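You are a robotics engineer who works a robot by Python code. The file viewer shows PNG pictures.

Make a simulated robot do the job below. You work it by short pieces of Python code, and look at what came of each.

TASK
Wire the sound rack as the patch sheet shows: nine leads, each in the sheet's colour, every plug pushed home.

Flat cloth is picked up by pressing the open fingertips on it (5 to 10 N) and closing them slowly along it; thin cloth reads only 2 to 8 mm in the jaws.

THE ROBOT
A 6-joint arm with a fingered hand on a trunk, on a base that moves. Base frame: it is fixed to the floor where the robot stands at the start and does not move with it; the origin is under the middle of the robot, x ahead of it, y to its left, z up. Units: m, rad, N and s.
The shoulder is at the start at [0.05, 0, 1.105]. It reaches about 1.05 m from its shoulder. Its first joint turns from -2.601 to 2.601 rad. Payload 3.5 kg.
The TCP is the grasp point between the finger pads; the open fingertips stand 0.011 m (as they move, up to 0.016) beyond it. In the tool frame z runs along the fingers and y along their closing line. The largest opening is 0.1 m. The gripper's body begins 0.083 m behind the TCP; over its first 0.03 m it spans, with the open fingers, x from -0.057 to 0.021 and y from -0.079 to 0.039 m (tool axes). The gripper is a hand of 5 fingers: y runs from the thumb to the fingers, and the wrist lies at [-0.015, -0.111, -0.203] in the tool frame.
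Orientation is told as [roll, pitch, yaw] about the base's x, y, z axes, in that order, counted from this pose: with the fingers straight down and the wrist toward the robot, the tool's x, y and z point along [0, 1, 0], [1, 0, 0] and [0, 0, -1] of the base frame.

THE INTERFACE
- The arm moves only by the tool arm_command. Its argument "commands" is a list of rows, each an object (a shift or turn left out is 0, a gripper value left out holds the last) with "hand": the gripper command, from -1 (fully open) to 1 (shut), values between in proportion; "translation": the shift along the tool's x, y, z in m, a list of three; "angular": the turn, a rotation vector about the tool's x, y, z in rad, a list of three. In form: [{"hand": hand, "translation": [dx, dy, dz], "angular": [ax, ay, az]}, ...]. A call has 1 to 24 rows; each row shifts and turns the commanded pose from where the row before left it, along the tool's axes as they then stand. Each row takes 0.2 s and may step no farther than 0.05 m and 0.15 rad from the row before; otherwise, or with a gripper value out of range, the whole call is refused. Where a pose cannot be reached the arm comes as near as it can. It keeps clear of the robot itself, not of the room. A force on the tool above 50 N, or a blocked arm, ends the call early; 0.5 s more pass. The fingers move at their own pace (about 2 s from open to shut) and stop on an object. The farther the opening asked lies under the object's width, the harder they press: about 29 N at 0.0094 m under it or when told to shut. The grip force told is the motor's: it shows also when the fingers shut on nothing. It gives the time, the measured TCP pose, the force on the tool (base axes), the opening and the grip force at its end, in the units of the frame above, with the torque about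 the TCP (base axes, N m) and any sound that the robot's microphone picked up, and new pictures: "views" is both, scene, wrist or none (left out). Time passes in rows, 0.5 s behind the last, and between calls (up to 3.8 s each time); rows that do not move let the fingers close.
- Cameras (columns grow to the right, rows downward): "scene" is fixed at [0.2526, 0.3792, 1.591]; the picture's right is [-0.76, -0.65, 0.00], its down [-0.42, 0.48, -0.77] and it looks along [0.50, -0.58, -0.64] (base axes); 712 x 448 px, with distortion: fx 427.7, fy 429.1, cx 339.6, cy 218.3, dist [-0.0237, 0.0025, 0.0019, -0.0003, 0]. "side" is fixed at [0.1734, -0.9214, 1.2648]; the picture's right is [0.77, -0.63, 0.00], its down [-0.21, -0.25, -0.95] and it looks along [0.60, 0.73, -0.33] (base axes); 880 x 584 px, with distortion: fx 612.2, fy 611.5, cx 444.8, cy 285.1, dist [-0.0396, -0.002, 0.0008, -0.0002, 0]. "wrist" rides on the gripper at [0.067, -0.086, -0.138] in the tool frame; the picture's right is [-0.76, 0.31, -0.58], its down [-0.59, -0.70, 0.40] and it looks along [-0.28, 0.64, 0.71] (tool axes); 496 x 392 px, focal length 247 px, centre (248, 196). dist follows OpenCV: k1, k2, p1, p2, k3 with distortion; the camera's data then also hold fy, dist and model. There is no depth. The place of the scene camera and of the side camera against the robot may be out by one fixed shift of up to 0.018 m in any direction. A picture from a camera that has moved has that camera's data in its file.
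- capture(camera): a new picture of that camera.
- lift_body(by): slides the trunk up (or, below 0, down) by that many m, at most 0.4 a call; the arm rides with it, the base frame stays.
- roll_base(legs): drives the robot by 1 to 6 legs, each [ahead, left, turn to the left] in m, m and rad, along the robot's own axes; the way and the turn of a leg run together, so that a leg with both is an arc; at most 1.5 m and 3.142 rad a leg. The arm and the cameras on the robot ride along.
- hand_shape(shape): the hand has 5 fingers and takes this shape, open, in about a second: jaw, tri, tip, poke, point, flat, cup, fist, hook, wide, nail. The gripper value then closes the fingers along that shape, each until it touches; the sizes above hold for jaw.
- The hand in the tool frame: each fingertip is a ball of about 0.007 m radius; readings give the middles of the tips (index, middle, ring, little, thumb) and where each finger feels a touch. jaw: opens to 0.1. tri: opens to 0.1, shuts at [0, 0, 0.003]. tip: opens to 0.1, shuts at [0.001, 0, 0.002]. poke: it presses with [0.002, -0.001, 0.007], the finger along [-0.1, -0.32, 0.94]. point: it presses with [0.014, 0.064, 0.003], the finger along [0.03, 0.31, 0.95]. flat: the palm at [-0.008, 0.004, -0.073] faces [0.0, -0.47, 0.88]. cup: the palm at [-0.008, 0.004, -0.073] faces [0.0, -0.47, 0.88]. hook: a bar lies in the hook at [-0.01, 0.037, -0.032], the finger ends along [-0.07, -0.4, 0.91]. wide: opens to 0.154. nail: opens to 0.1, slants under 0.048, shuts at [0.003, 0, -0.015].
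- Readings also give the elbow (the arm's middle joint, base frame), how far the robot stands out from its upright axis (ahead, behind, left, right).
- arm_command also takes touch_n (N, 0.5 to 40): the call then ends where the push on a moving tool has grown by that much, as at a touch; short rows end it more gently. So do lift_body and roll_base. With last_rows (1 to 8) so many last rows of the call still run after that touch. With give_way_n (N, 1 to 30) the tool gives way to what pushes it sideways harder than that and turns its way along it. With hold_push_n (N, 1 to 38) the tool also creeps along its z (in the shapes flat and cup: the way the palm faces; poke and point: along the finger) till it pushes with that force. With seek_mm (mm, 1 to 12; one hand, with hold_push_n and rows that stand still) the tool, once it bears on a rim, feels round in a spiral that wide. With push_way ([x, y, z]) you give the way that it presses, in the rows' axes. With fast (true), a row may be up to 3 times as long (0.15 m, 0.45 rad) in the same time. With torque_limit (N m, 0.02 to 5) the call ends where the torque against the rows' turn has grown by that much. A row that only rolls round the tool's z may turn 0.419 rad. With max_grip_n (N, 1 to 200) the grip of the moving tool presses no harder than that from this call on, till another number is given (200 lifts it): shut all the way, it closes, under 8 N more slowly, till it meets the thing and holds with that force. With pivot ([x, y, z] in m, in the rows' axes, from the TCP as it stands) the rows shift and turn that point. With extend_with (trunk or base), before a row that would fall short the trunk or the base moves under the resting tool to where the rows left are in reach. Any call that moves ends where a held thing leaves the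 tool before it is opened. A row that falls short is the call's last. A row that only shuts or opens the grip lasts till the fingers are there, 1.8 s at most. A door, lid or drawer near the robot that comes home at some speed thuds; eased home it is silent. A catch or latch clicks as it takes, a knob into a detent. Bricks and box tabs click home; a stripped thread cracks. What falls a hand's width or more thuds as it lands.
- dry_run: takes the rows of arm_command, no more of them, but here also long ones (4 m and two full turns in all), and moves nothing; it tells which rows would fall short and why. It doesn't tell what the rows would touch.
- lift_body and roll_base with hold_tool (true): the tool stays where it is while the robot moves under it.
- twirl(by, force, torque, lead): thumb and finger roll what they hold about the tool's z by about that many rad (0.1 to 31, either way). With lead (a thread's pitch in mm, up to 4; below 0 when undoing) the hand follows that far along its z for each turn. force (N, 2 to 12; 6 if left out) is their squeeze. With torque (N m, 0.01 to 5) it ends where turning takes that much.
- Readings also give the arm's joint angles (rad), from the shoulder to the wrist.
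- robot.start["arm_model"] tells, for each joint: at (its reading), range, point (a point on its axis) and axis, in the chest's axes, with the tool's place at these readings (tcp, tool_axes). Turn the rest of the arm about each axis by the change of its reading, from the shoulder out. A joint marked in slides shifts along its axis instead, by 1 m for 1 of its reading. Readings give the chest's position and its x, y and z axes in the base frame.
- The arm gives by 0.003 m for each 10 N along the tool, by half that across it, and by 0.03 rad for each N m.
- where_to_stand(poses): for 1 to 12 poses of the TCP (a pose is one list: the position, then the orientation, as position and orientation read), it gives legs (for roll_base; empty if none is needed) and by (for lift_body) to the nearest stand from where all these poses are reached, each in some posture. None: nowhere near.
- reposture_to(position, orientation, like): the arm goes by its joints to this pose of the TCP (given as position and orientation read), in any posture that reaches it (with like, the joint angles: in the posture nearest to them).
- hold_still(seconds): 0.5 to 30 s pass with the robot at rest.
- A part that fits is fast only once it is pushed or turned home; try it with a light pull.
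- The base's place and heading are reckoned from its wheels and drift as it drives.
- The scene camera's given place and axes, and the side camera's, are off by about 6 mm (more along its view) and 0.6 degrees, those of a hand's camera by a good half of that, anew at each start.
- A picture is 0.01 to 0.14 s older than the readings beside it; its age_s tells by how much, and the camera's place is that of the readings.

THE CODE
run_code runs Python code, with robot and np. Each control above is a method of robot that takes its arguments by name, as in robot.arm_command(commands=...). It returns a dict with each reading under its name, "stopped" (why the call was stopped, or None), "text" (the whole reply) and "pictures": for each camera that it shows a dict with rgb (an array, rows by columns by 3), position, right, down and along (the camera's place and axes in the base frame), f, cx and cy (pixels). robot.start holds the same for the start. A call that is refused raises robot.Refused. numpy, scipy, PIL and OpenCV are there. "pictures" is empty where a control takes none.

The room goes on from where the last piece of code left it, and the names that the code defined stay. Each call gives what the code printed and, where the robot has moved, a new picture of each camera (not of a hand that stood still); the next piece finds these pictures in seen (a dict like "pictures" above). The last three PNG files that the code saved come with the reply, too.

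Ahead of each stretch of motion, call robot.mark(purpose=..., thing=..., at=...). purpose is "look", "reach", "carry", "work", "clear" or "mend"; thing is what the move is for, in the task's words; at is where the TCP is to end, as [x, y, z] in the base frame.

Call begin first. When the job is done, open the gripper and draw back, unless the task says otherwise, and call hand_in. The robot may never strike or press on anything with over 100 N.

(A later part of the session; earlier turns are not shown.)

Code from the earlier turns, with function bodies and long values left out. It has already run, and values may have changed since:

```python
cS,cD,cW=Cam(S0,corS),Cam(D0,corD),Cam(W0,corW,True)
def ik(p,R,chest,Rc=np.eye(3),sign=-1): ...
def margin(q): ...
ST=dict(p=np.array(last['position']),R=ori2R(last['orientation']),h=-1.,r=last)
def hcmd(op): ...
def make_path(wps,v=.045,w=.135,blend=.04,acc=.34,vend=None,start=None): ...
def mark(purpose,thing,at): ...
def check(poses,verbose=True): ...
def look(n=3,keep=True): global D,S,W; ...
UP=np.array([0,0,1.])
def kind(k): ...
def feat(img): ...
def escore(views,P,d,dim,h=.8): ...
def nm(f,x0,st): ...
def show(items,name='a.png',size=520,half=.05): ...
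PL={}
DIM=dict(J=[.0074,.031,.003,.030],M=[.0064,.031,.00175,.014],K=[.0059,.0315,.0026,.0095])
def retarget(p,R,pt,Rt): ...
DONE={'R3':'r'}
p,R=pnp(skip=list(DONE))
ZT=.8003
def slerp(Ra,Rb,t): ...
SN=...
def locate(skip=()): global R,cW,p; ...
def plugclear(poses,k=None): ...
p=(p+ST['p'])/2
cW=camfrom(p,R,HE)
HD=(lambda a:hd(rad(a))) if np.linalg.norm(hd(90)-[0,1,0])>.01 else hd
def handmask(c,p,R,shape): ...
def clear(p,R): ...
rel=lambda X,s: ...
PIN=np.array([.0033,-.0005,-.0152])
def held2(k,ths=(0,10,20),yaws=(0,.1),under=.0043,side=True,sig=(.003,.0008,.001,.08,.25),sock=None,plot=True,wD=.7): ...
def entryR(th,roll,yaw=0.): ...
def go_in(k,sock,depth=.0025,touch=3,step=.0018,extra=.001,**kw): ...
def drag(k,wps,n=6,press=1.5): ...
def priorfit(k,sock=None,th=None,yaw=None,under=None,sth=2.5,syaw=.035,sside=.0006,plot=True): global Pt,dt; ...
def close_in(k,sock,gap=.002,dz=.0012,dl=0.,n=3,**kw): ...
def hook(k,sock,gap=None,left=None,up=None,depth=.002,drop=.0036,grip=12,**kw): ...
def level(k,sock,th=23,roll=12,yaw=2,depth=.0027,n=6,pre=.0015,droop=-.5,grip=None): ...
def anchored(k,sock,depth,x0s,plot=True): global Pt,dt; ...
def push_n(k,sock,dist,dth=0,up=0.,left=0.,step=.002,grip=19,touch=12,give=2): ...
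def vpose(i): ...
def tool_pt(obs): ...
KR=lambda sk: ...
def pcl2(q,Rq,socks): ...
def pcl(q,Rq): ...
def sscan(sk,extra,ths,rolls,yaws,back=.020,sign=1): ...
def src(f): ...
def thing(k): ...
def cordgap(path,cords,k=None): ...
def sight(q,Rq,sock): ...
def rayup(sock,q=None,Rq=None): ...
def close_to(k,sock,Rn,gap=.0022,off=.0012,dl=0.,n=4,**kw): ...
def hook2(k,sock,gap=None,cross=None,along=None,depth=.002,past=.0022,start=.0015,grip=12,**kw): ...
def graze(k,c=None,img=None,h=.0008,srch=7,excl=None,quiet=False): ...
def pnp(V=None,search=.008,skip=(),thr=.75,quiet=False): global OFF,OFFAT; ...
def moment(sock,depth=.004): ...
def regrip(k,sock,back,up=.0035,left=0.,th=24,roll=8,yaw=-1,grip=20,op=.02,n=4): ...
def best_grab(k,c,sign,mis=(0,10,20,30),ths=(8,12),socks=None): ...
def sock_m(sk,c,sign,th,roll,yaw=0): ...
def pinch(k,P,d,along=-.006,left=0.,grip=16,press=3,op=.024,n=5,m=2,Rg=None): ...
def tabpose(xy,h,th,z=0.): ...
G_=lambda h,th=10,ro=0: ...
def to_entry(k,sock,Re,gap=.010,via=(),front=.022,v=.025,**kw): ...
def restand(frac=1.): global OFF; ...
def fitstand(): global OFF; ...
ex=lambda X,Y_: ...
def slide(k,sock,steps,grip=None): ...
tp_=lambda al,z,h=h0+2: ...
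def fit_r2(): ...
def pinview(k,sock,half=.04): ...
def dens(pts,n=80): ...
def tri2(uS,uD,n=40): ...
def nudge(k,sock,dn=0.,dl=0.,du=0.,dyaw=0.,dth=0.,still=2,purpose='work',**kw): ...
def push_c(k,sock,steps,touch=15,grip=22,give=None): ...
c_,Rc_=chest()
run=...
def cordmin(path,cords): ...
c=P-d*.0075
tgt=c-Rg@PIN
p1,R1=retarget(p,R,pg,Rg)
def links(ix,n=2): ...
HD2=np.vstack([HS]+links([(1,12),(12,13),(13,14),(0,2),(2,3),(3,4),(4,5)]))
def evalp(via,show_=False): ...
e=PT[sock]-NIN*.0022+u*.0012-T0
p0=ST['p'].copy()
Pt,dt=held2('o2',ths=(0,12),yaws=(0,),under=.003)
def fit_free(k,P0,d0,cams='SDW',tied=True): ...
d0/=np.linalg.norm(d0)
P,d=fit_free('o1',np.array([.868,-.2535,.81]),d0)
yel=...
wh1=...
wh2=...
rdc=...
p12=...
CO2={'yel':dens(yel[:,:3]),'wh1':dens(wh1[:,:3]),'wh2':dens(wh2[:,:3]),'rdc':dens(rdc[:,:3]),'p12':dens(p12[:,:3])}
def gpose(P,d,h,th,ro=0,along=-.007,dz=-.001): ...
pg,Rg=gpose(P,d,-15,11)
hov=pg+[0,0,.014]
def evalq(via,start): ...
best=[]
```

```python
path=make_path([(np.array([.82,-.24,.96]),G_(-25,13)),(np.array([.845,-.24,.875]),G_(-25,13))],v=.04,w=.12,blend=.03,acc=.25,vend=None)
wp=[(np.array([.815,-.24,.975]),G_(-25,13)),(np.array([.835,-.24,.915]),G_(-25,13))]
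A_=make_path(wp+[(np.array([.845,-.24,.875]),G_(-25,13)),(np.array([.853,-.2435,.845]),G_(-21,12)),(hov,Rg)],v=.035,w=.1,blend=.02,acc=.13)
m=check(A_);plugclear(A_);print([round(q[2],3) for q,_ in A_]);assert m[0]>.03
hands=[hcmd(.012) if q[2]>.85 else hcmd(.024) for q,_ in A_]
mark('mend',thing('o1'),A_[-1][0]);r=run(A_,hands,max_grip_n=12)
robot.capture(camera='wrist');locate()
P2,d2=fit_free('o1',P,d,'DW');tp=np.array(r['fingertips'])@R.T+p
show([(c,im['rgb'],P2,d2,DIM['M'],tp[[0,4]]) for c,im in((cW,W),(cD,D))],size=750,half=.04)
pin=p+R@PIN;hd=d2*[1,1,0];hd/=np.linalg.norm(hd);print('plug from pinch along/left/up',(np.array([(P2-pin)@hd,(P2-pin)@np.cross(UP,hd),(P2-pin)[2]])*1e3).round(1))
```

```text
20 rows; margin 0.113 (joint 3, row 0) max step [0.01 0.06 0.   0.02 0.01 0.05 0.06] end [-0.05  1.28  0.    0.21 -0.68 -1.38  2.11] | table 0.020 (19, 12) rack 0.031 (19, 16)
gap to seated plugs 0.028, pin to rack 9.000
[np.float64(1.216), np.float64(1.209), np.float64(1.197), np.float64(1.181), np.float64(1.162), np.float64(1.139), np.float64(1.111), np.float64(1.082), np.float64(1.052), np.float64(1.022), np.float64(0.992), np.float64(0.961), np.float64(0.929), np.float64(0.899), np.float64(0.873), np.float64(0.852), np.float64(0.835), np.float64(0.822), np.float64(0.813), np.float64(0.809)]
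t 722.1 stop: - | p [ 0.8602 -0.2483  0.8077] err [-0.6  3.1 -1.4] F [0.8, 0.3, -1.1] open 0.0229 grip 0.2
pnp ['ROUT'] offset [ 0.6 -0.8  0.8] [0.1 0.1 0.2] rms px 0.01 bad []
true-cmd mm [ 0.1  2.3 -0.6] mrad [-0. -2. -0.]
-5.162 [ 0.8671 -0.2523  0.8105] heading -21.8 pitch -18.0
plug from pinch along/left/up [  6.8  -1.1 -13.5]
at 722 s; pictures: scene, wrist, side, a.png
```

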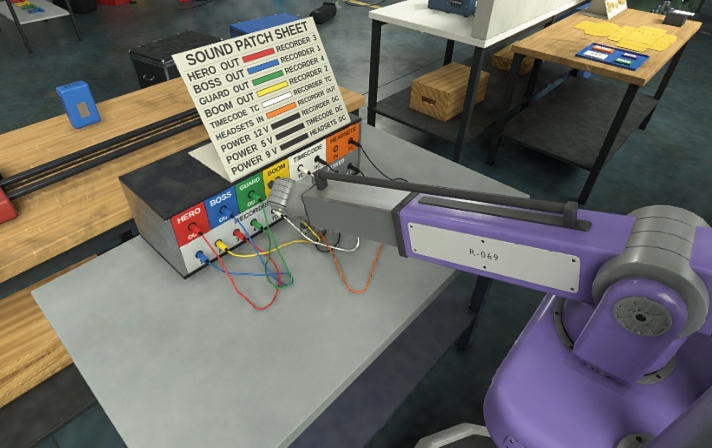

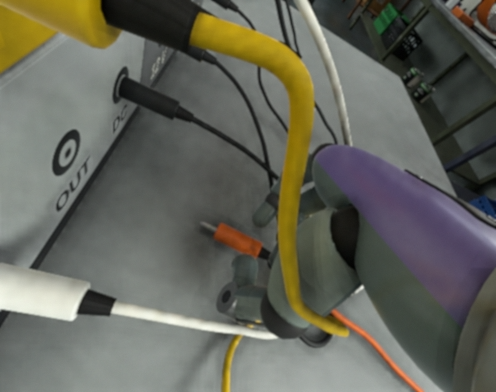

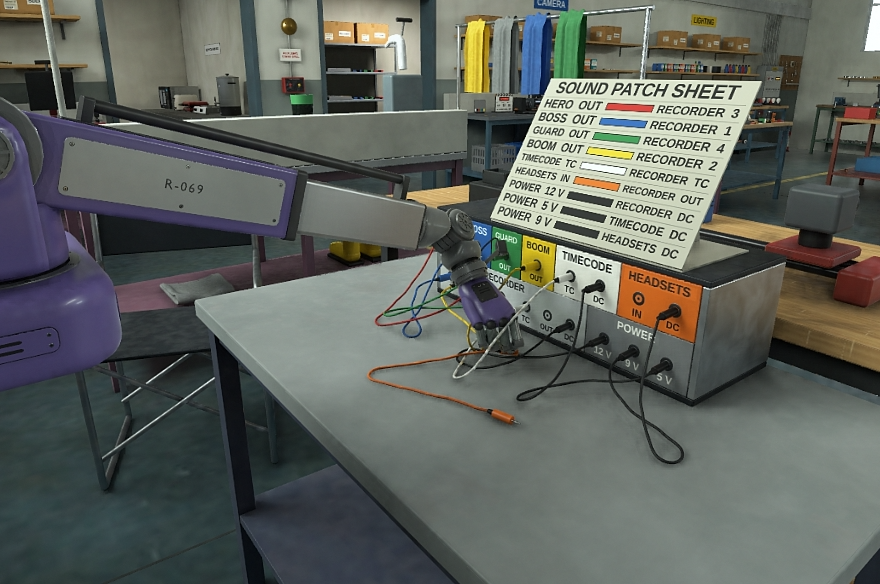

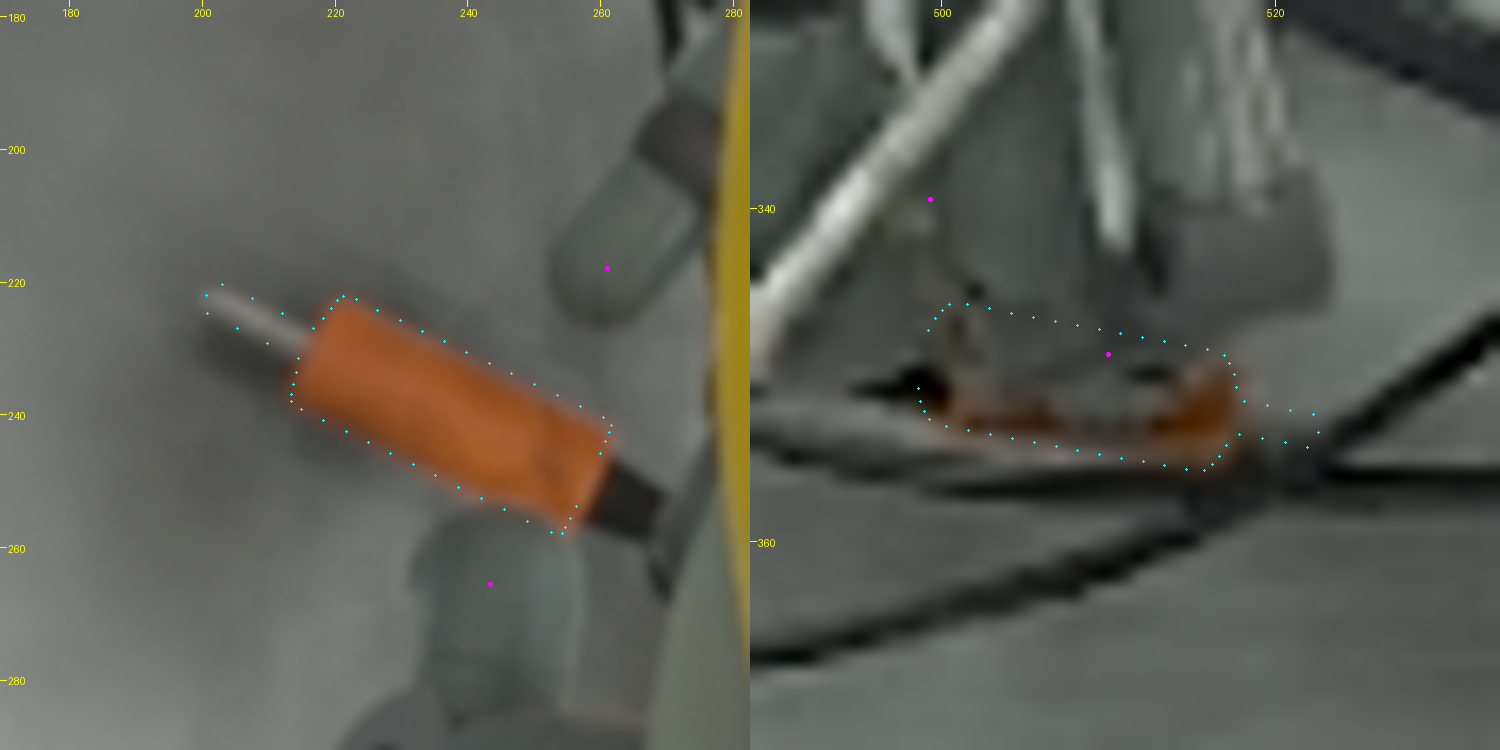

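```python
P,d=(P+P2)/2,(d+d2)/np.linalg.norm(d+d2);PL['o1']=(P,d)
Rg=G_(-17,11);c=P+d*(-.0072);c[2]=.8097;tgt=c-Rg@PIN;p1,R1=retarget(p,R,tgt,Rg);p0=ST['p'].copy();e=p1-p0;print(e)
path=[(p0+e*[.8,.8,.5],slerp(ST['R'],R1,.7)),(p1,R1)]+[(p1,R1)]*6
mark('mend',thing('o1'),tgt);r=run(path,[hcmd(.024)]*3+[1.]*5,max_grip_n=12);print('tips',r['fingertips'][0],r['fingertips'][4])
robot.capture(camera='wrist');locate()
Pt,dt=R.T@(P-p),R.T@d;print(Pt,dt)
Pt,dt=held2('o1',ths=(15,22,28),yaws=(0.,),under=-.001,side=False,sig=(.003,.0008,.002,.08,.2))
print('pitch',np.degrees(np.arcsin((R@dt)[2])),'front edge height',((p+R@Pt+R@dt*.0155)[2]-.0064-ZT)*1e3)
```

```text
Traceback (most recent call last):
  File "code407", line 2, in <module>
    Rg=G_(-17,11);c=P+d*(-.0072);c[2]=.8097;tgt=c-Rg@PIN;p1,R1=retarget(p,R,tgt,Rg);p0=ST['p'].copy();e=p1-p0;print(e)
  File "code272", line 1, in <lambda>
    G_=lambda h,th=10,ro=0:graspR(HD(h),rad(th),roll=rad(ro))
                                  ~~^^^
  File "code101", line 1, in <lambda>
    HD=(lambda a:hd(rad(a))) if np.linalg.norm(hd(90)-[0,1,0])>.01 else hd
                 ~~^^^^^^^^
TypeError: 'numpy.ndarray' object is not callable
at 722 s; pictures: none, as the robot has not moved
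```

```python
hd=lambda a:np.array([np.cos(a),np.sin(a),0.])
assert np.allclose(HD(90),[0,1,0]) and np.allclose(G_(-15,11),gpose(P,d,-15,11)[1])
Rg=G_(-17,11);c=P+d*(-.0072);c[2]=.8097;tgt=c-Rg@PIN;p1,R1=retarget(p,R,tgt,Rg);p0=ST['p'].copy();e=p1-p0;print(e)
path=[(p0+e*[.8,.8,.5],slerp(ST['R'],R1,.7)),(p1,R1)]+[(p1,R1)]*6
mark('mend',thing('o1'),tgt);r=run(path,[hcmd(.024)]*3+[1.]*5,max_grip_n=12);print('tips',r['fingertips'][0],r['fingertips'][4])
robot.capture(camera='wrist');locate()
Pt,dt=R.T@(P-p),R.T@d;print(Pt,dt)
Pt,dt=held2('o1',ths=(15,22,28),yaws=(0.,),under=-.001,side=False,sig=(.003,.0008,.002,.08,.2))
print('pitch',np.degrees(np.arcsin((R@dt)[2])),'front edge height',((p+R@Pt+R@dt*.0155)[2]-.0064-ZT)*1e3)
```

```text
[-0.0004 -0.0016 -0.0144]
t 725.1 stop: - | p [ 0.8612 -0.2513  0.7946] err [ 0.9  1.7 -0.1] F [0.1, 0.5, 0.0] open 0.0054 grip 12.2
    mean force: [0.03, -0.06, 0.12]
    touch: [[0.0039, 0.006, -0.015], -, -, -, [0.0023, -0.0074, -0.0146]]
tips [0.0043, 0.0098, -0.015] [0.0024, -0.0126, -0.0152]
pnp ['ROUT'] offset [-0.7 -0.2 -0.2] [-0.1 -0.1 -0.2] rms px 0.01 bad []
true-cmd mm [ 0.2  1.5 -0.4] mrad [ 2. -2.  1.]
[ 0.0098 -0.0009 -0.0142] [0.8845 0.0479 0.464 ]
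-2.663 along -7.5 side 0.3 under -0.1 yaw -0.039 theta_rel 13.9
-2.663 along -7.5 side 0.3 under -0.1 yaw -0.039 theta_rel 13.9
-2.653 along -7.1 side -0.4 under -1.3 yaw 0.161 theta_rel 33.5
pitch -2.9417245691872242 front edge height 2.025706096367763
at 725 s; pictures: scene, wrist, side, a.png
```

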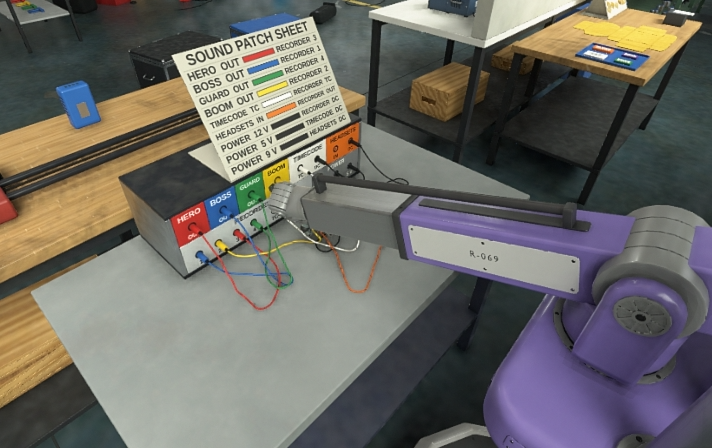

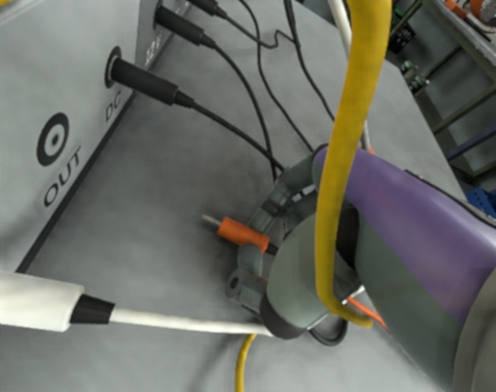

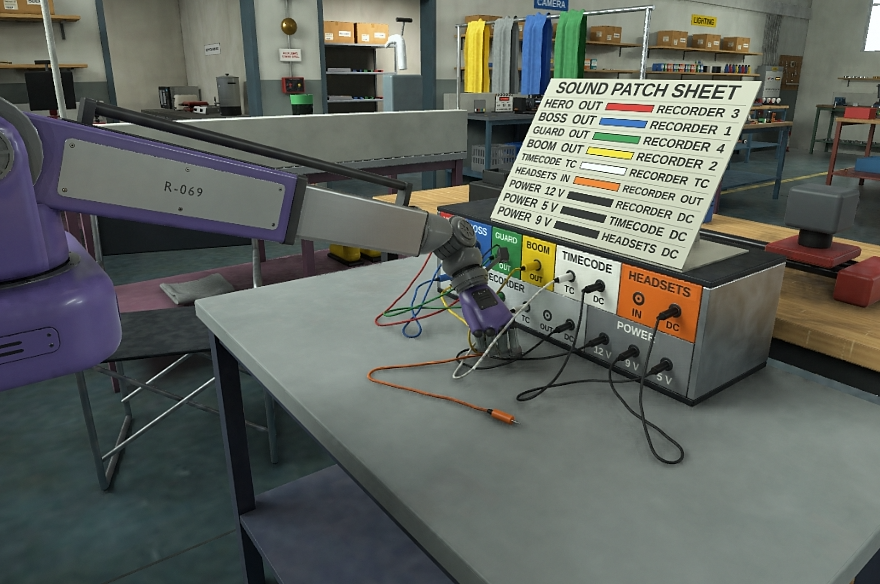

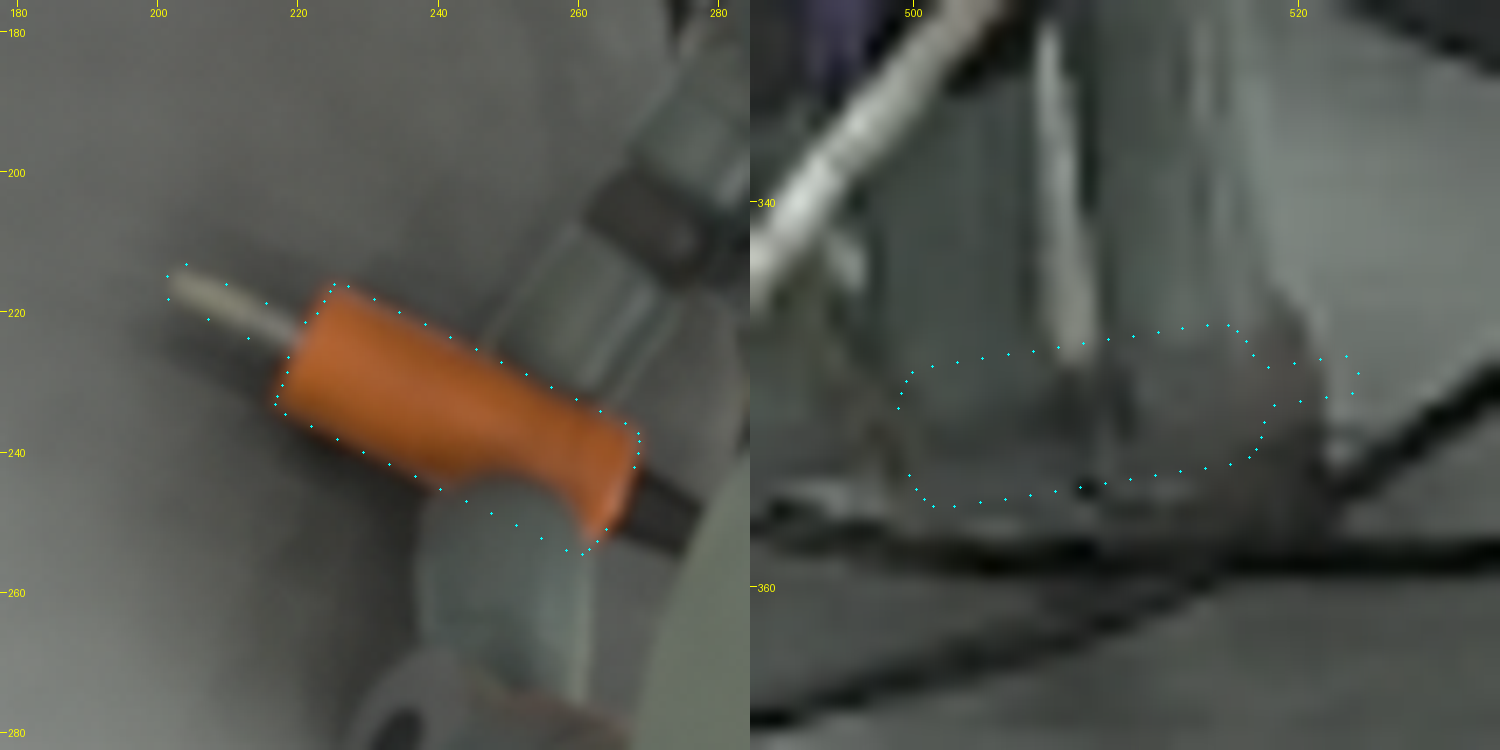

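```python
priorfit('o1',th=20,yaw=.03,under=-.0005,sth=1.5,plot=False)
p0=ST['p'].copy();R0_=ST['R']
path=make_path([(p0+[0,0,.015],R0_),(p0+[.016,.002,.043],G_(-19,17,-2))],v=.018,w=.08,blend=.012,acc=.4);check(path);plugclear(path,'o1')
mark('carry',thing('o1')+' to '+SN['ROUT'],path[-1][0]);r=run(path,1.);print('tips',r['fingertips'][0],r['fingertips'][4])
robot.capture(camera='wrist');locate()
Pt,dt=held2('o1',ths=(14,20,26),yaws=(0.03,),under=0.,sig=(.003,.0008,.0012,.08,.2),sock='ROUT')
```

```text
-2.629 along -7.5 side 0.0 under -0.6 yaw 0.008 theta_rel 18.8
5 rows; margin 0.596 (joint 3, row 0) max step [0.01 0.01 0.   0.   0.03 0.01 0.04] end [-0.07  1.31  0.    0.21 -0.75 -1.4   2.23] | table 0.011 (0, 12) rack 0.024 (4, 16)
gap to seated plugs 0.023, pin to rack 0.055
t 726.6 stop: - | p [ 0.8764 -0.2486  0.8377] err [ 0.1  2.4 -0. ] F [0.1, -0.3, -0.2] open 0.0053 grip 11.9
    touch: [[0.0041, 0.0056, -0.0157], -, -, -, [0.0017, -0.0071, -0.0147]]
tips [0.0043, 0.0098, -0.015] [0.0024, -0.0126, -0.0152]
pnp ['ROUT'] offset [-0.8 -0.8  0.2] [-0.   0.1  0.2] rms px 0.01 bad []
true-cmd mm [-0.7  1.6  0.2] mrad [-3.  5.  1.]
-3.403 along -7.7 side 1.3 under 1.4 yaw 0.050 theta_rel 23.6
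-3.403 along -7.9 side 1.1 under 1.6 yaw 0.059 theta_rel 23.5
-3.402 along -7.8 side 1.3 under 1.3 yaw 0.048 theta_rel 23.8
tip: gap 57.2 left -14.5 up -4.4 mm; axis left -0.331 up -0.116
at 727 s; pictures: scene, wrist, side, a.png
```

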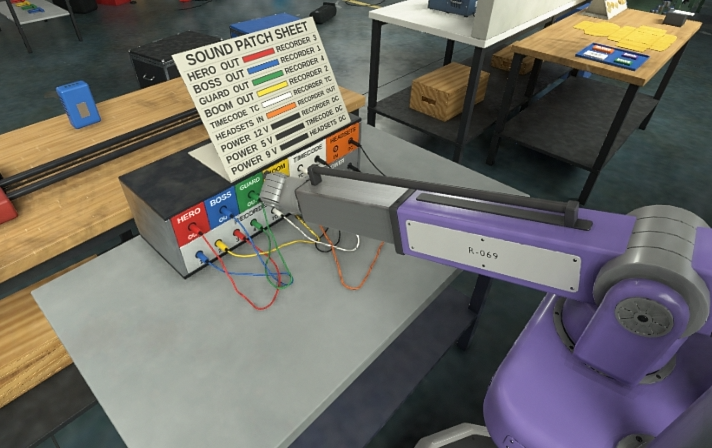

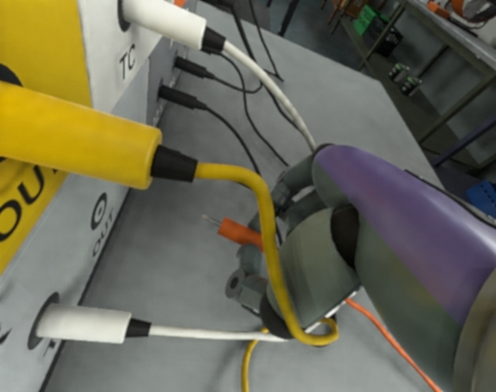

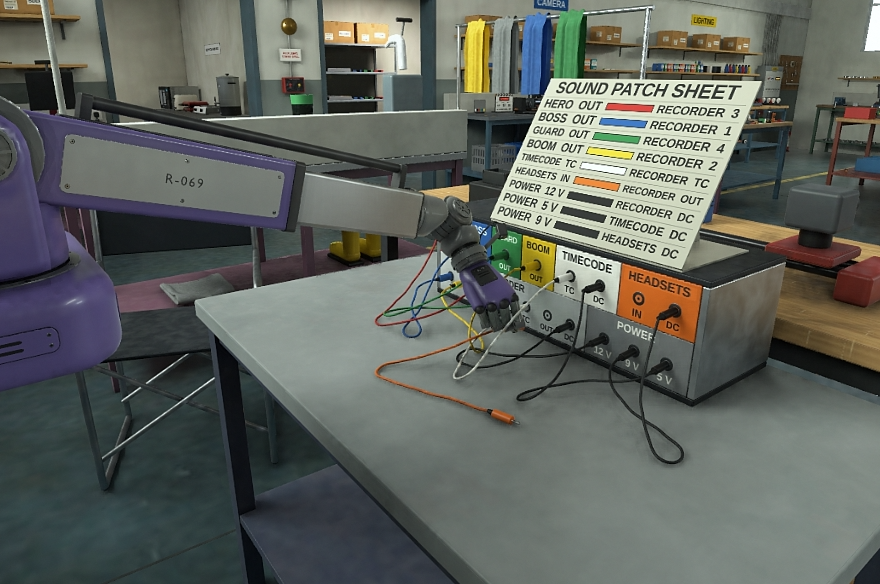

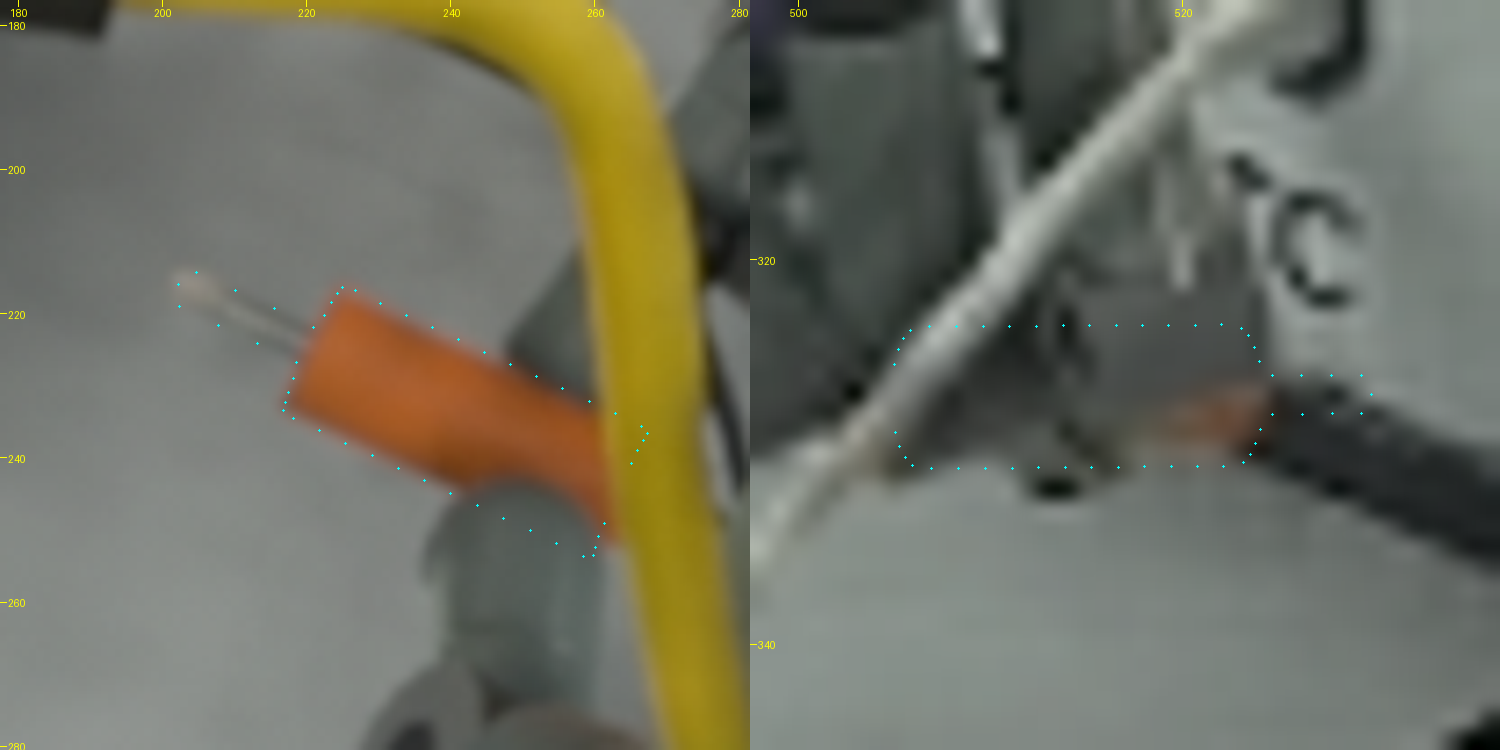

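```python
priorfit('o1',th=22.5,yaw=.04,under=.0005,sth=1.,plot=False)
to_entry('o1','ROUT',entryR(26,-3,1.5),gap=.006,front=.02,v=.018,th=22.5,under=.0005,sth=1.2)
```

```text
-2.391 along -7.7 side 0.5 under 0.5 yaw 0.053 theta_rel 23.0
9 rows; margin 0.609 (joint 1, row 5) max step [0.01 0.01 0.   0.01 0.03 0.09 0.02] end [-0.06  1.28  0.    0.2  -0.86 -1.05  2.14] | table 0.044 (7, 12) rack 0.026 (0, 16)
gap to seated plugs 0.007, pin to rack 0.006
axis left -0.024 up 0.055 sight (np.float64(36.6), 'BOOM')
t 728.8 stop: - | p [ 0.9267 -0.248   0.8361] err [-0.9  2.1 -0.2] F [-1.2, -0.3, 0.3] open 0.0053 grip 12.0
    touch: [[0.0041, 0.0052, -0.0149], -, -, -, [0.0016, -0.0067, -0.014]]
[0.0043, 0.0098, -0.015] [0.0024, -0.0126, -0.0152]
pnp ['ROUT'] offset [ 0.2 -0.7  0.5] [-0.   0.   0.1] rms px 0.01 bad []
true-cmd mm [-0.7  1.4  0.3] mrad [-2. -1. -1.]
-2.568 along -8.4 side 0.2 under 0.4 yaw 0.042 theta_rel 21.9
tip: gap 5.7 left 1.3 up 2.1 mm; axis left -0.013 up 0.076
lens [ 42.7  94.  133.2]
at 729 s; pictures: scene, wrist, side, a.png
```

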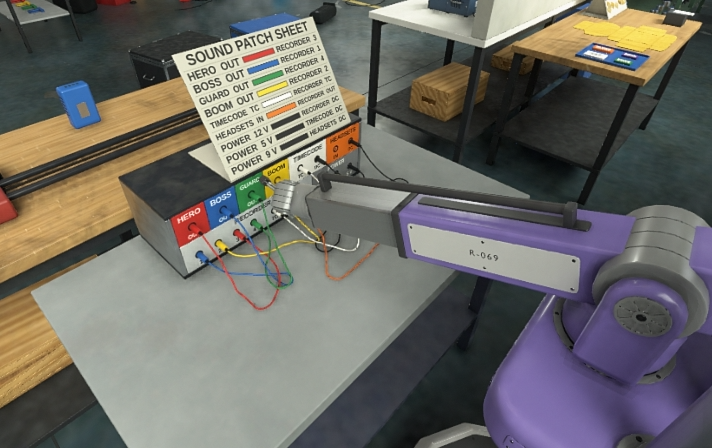

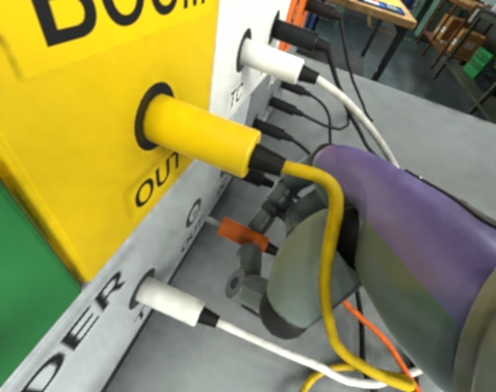

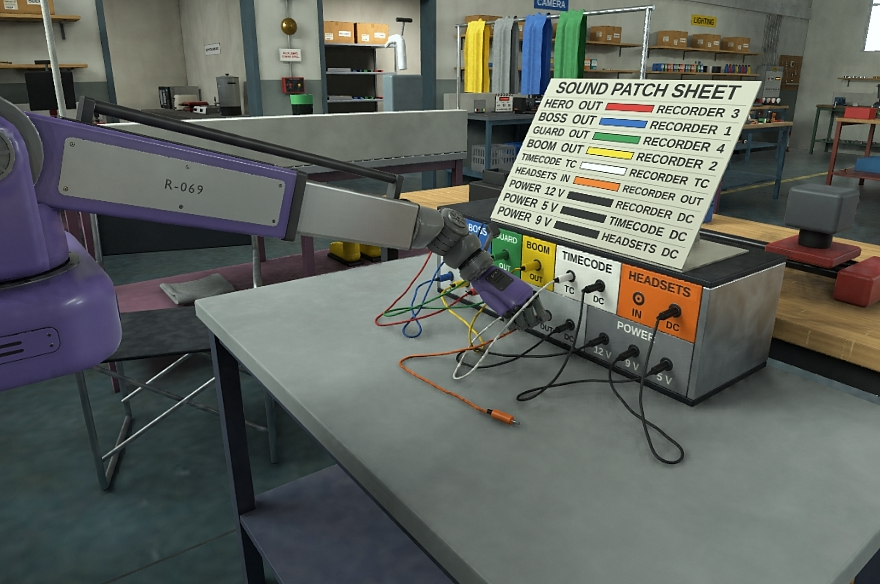

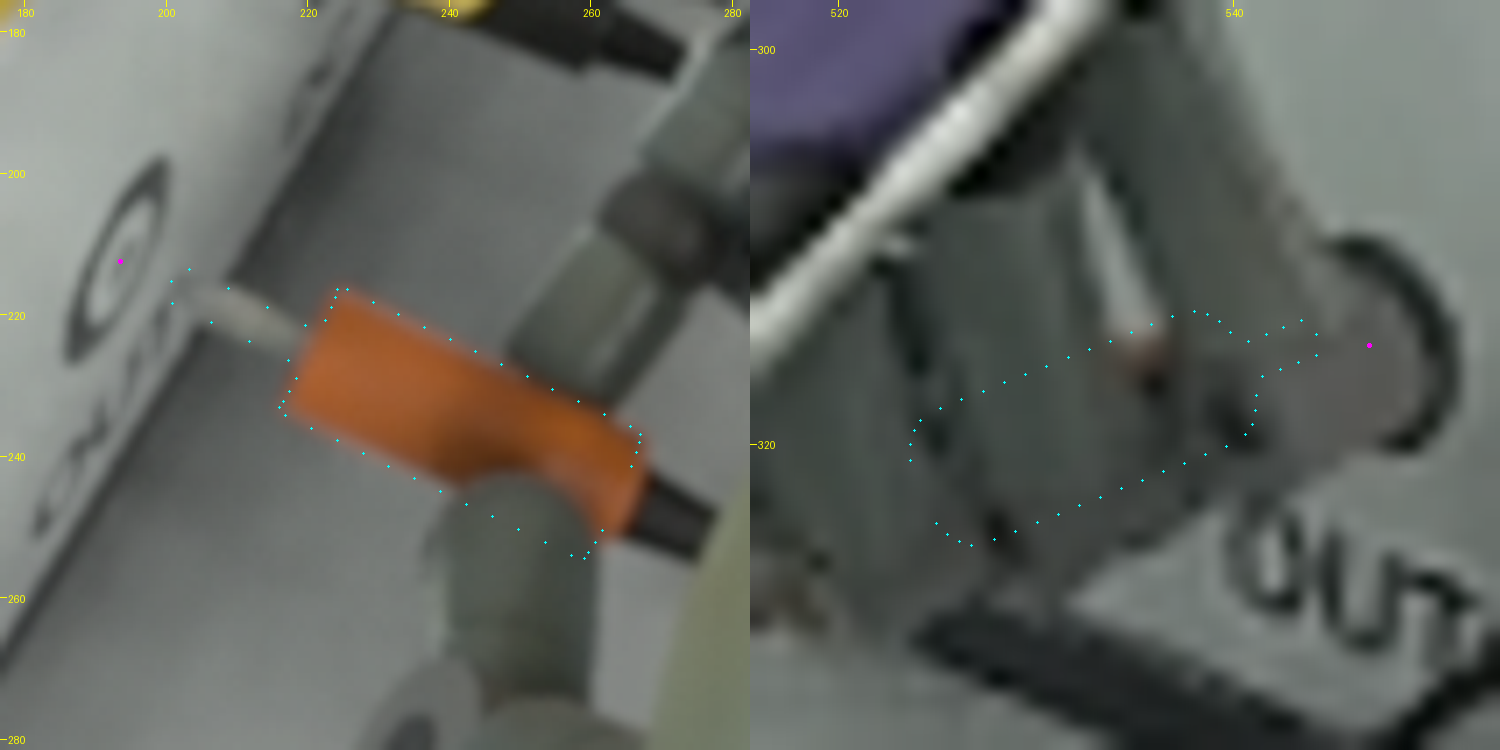

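```python
close_to('o1','ROUT',entryR(26,-3,1.5),gap=.002,off=.0013,n=3,th=22,under=.0005,sth=1.5)
```

```text
1 rows; margin 0.615 (joint 1, row 0) max step [0.   0.   0.   0.   0.01 0.   0.01] end [-0.06  1.28  0.    0.2  -0.86 -1.05  2.13] | table 0.043 (0, 12) rack 0.025 (0, 16)
t 729.9 stop: - | p [ 0.9317 -0.249   0.8359] err [0.5 1.8 0.5] F [0.4, -0.4, -0.8] open 0.0053 grip 12.4
    touch: [[0.0035, 0.0055, -0.0158], -, -, -, [0.0018, -0.0069, -0.0132]]
tips [0.0043, 0.0098, -0.015] [0.0024, -0.0126, -0.0152]
no rings; offset [ 0.2 -0.7  0.5]
true-cmd mm [0.7 1.1 1. ] mrad [-3. -2. -1.]
by the joints: tip: gap 0.6 left 0.5 up 1.9 mm; axis left -0.013 up 0.075
-2.539 along -7.7 side 0.3 under 0.4 yaw 0.029 theta_rel 20.8
tip: gap 1.3 left 0.9 up 2.5 mm; axis left 0.001 up 0.093
lens [ 37.6  93.2 133. ]
at 730 s; pictures: scene, wrist, side, a.png
```

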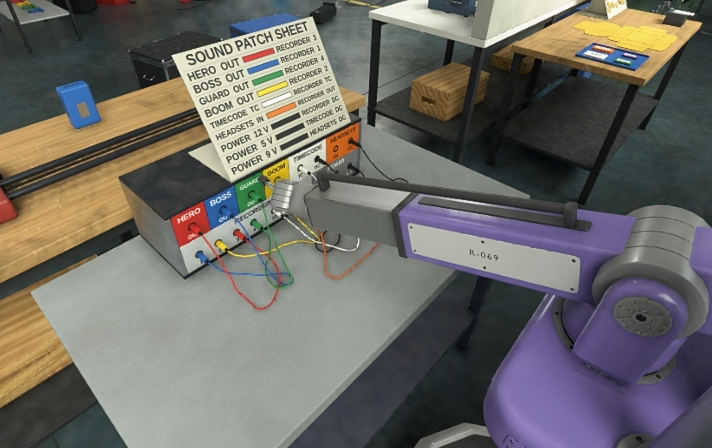

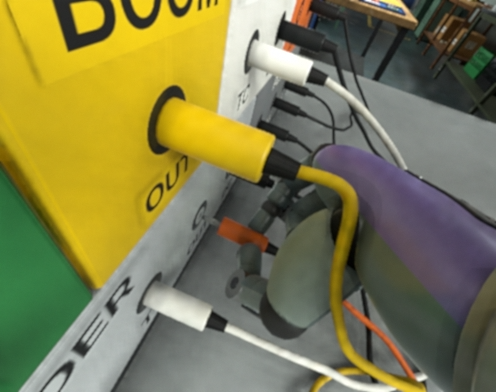

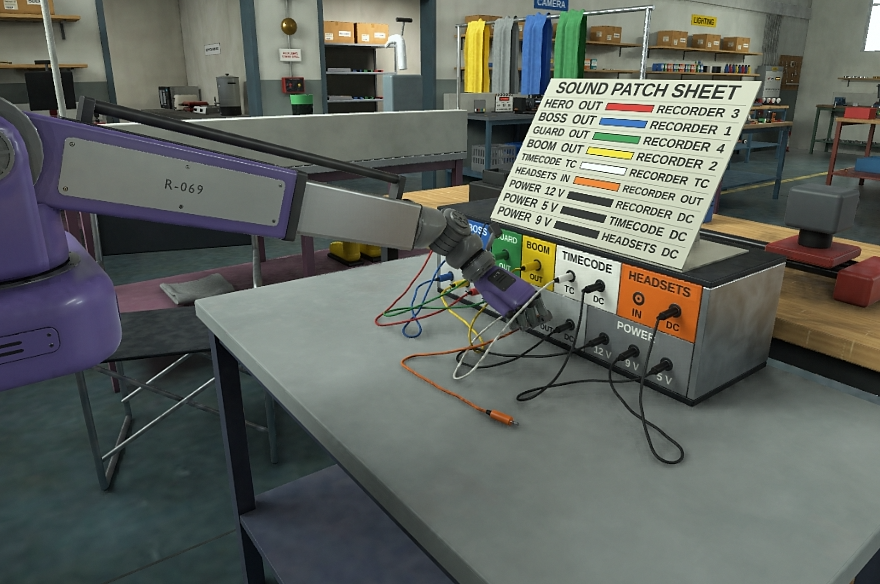

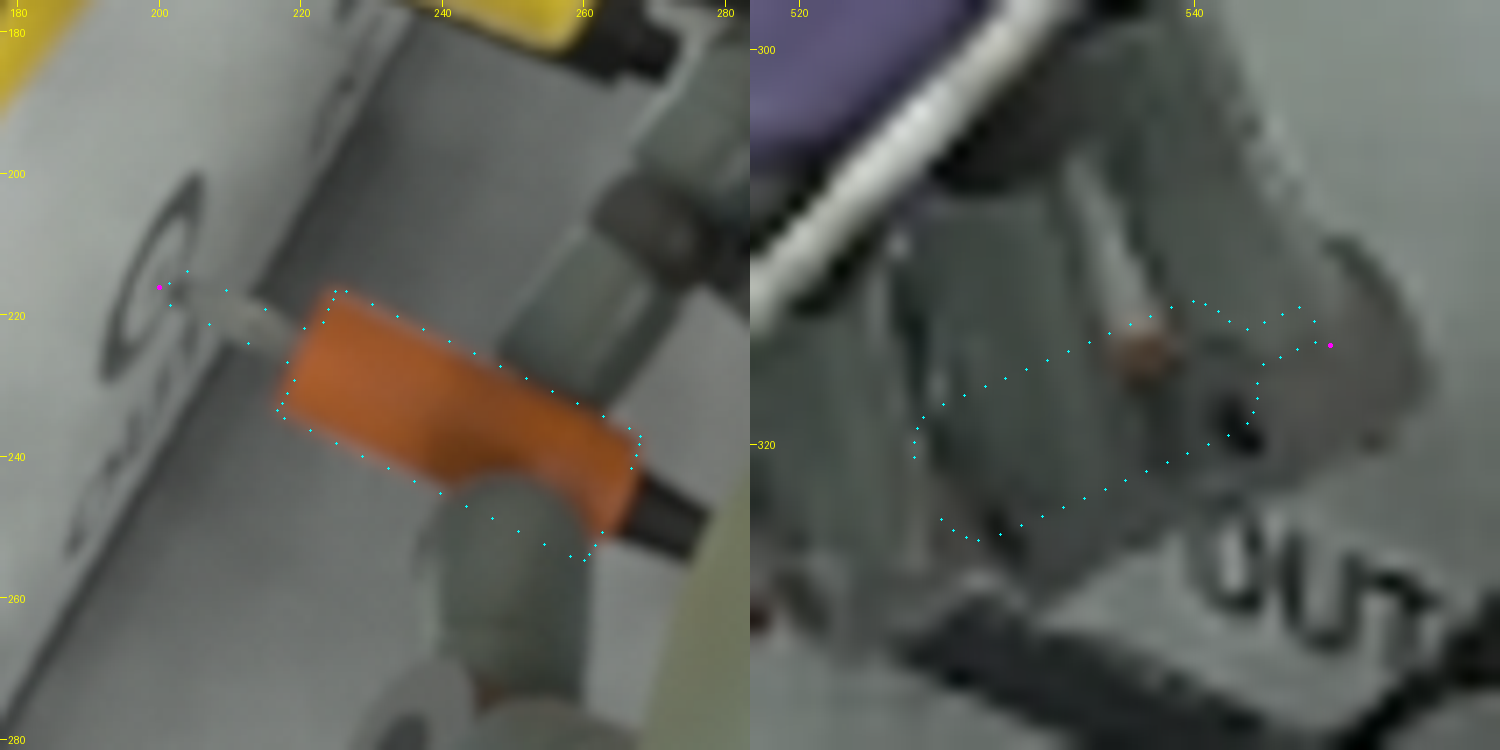

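```python
hook2('o1','ROUT',gap=.001,start=.002,past=.0012,depth=.0022,grip=12,th=21,under=.0005,sth=2.5)
```

```text
gap 1.0 cross -0.7 along 2.5
t 730.9 stop: - | p [ 0.9347 -0.2512  0.8313] err [ 0.4  1.4 -0.6] F [-1.5, -0.1, -0.5] open 0.0053 grip 12.2
    touch: [[0.004, 0.0061, -0.0149], -, -, -, [0.0023, -0.0067, -0.0142]]
tips [0.0043, 0.0098, -0.015] [0.0024, -0.0126, -0.0152] [0.01, -0.01, -0.04]
no rings; offset [ 0.2 -0.7  0.5]
true-cmd mm [ 0.6  0.7 -0.1] mrad [-4. -2. -2.]
by the joints: tip: gap -1.8 left -1.1 up -2.1 mm; axis left 0.000 up 0.093
-2.528 along -7.9 side 0.1 under 0.2 yaw 0.019 theta_rel 18.0
tip: gap -1.7 left -0.4 up -0.2 mm; axis left 0.013 up 0.142
at 731 s; pictures: scene, wrist, side, a.png
```

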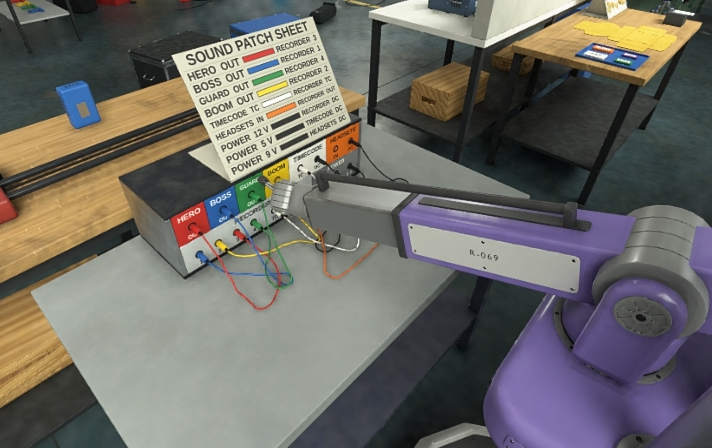

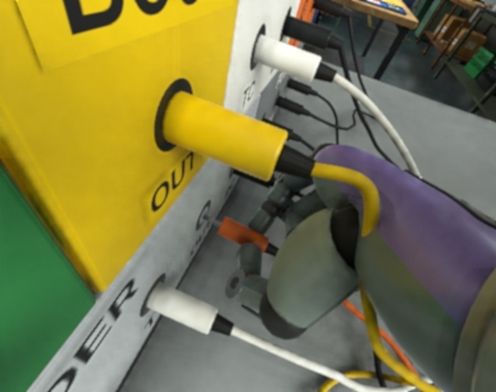

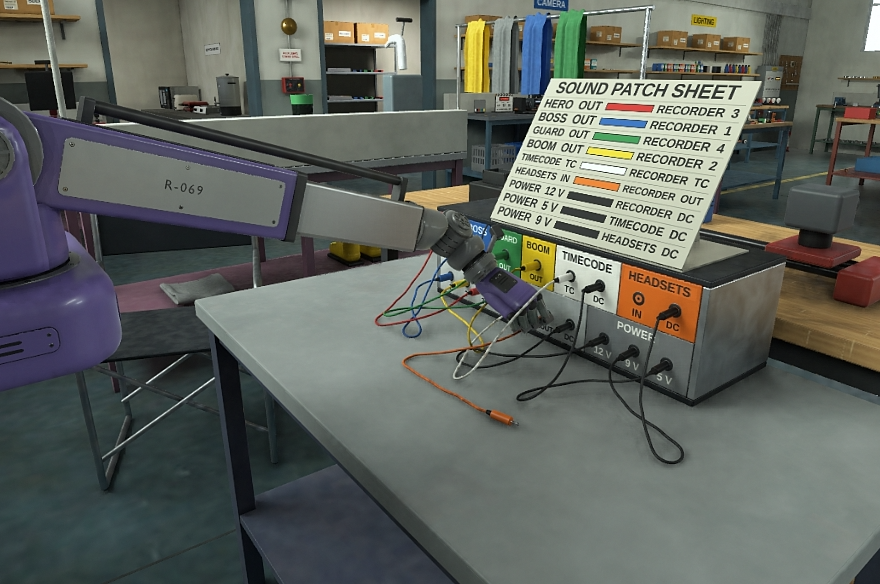

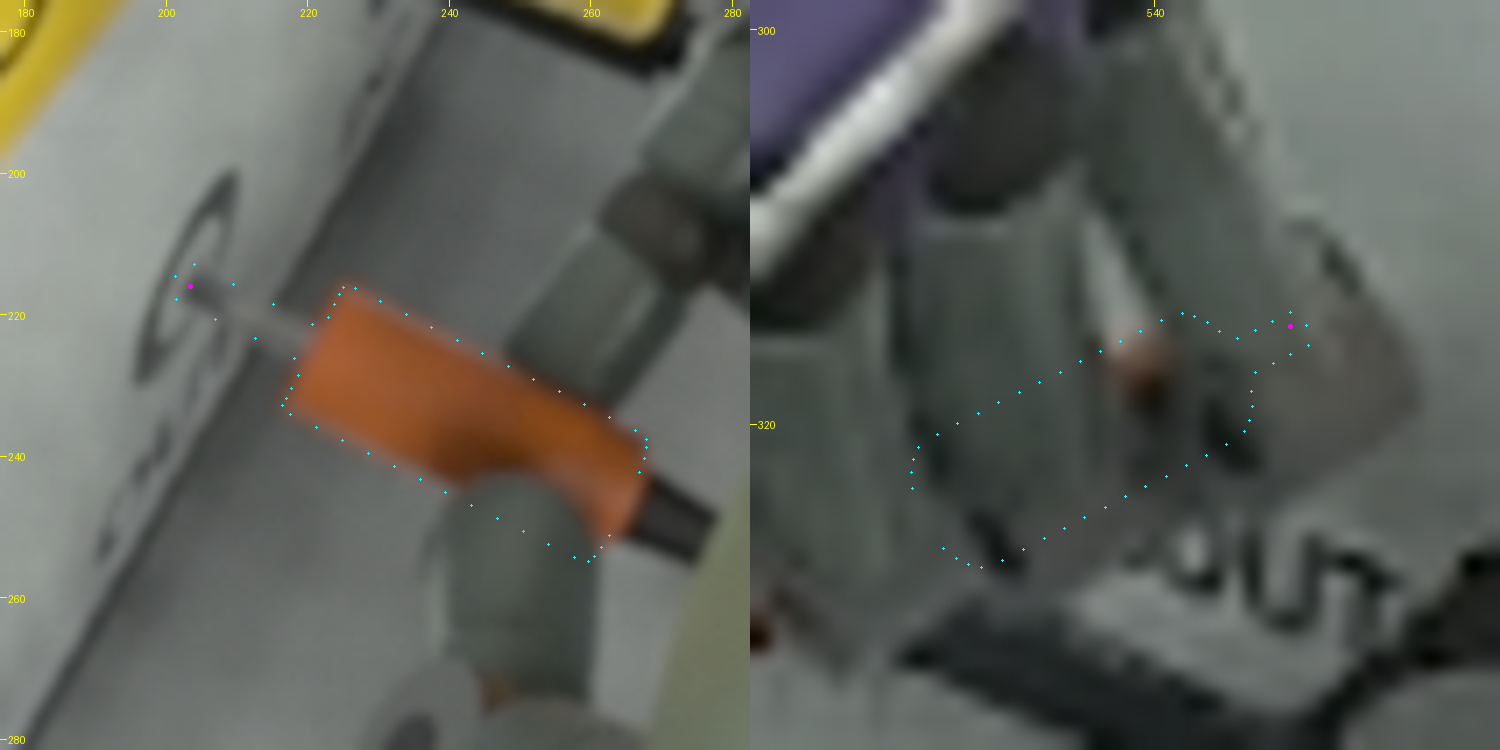

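```python
Q,d=anchored('o1','ROUT',.0016,[(0,.15)],plot=False)
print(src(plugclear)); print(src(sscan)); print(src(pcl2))
```

```text
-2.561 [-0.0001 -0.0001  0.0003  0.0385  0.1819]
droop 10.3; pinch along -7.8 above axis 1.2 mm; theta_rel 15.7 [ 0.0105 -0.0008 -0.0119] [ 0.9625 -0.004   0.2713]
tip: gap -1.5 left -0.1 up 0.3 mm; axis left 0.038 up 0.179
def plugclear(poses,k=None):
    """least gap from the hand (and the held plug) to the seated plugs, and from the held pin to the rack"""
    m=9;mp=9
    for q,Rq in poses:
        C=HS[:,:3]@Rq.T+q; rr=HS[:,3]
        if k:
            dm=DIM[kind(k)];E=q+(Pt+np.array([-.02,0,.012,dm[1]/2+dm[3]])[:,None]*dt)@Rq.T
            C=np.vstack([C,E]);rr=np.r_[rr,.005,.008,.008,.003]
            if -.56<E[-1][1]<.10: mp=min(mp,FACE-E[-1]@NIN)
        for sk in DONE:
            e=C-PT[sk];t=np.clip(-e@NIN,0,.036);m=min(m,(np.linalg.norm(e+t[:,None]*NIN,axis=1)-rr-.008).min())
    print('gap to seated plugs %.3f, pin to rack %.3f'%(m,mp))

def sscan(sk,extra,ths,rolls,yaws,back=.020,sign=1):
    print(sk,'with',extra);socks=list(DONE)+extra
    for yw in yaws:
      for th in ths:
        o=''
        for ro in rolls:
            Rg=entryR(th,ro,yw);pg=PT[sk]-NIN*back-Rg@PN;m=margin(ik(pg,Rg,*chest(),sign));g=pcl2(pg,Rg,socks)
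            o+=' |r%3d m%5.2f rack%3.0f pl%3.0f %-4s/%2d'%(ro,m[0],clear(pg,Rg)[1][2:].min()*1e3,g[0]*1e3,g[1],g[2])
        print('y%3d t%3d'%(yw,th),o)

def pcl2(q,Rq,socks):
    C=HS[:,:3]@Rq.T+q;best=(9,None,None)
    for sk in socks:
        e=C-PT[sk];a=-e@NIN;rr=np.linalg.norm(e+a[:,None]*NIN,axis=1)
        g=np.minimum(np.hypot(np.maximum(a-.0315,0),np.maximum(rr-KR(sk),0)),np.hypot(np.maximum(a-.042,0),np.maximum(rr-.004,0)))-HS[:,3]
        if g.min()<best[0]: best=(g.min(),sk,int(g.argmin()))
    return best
at 731 s; pictures: none, as the robot has not moved
```

```python
Q,d=level('o1','ROUT',th=27,roll=-3,yaw=2,depth=.004,pre=.0006,grip=13);moment('ROUT')
```

```text
6 rows; margin 0.612 (joint 1, row 0) max step [0.   0.   0.   0.   0.01 0.   0.01] end [-0.05  1.28  0.    0.2  -0.86 -1.03  2.14] | table 0.039 (0, 12) rack 0.021 (0, 16)
gap to seated plugs 0.002, pin to rack 9.000
t 732.4 stop: - | p [ 0.9364 -0.2503  0.8382] err [-0.1  0.7 -0.5] F [-0.6, -2.4, -0.9] open 0.0046 grip 12.8
    touch: [[0.0076, 0.0047, -0.0136], -, -, -, [0.002, -0.0067, -0.0151]]
tips [0.0082, 0.0092, -0.0156] [0.0019, -0.0123, -0.0137] [0.07, -0.01, -0.07]
no rings; offset [ 0.2 -0.7  0.5]
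true-cmd mm [0.1 0.1 0. ] mrad [ 5.  2. -3.]
lens [ 35.5  90.4 136.3]
-2.558 [ 0.     -0.0007  0.     -0.027  -0.0614]
-2.558 [ 0.     -0.0007  0.     -0.0274 -0.0615]
-1.458 [ 0.0003 -0.0004  0.0003  0.0199  0.3895]
droop -3.5; pinch along -6.7 above axis -0.3 mm; theta_rel 30.4 [ 0.011  -0.0013 -0.0115] [0.8607 0.059  0.5056]
tip: gap -4.0 left -0.7 up 0.0 mm; axis left -0.027 up -0.061
F [-0.6 -2.4 -0.9] moment at the socket: pitch -0.031 yaw 0.011
at 732 s; pictures: scene, wrist, side, a.png
```

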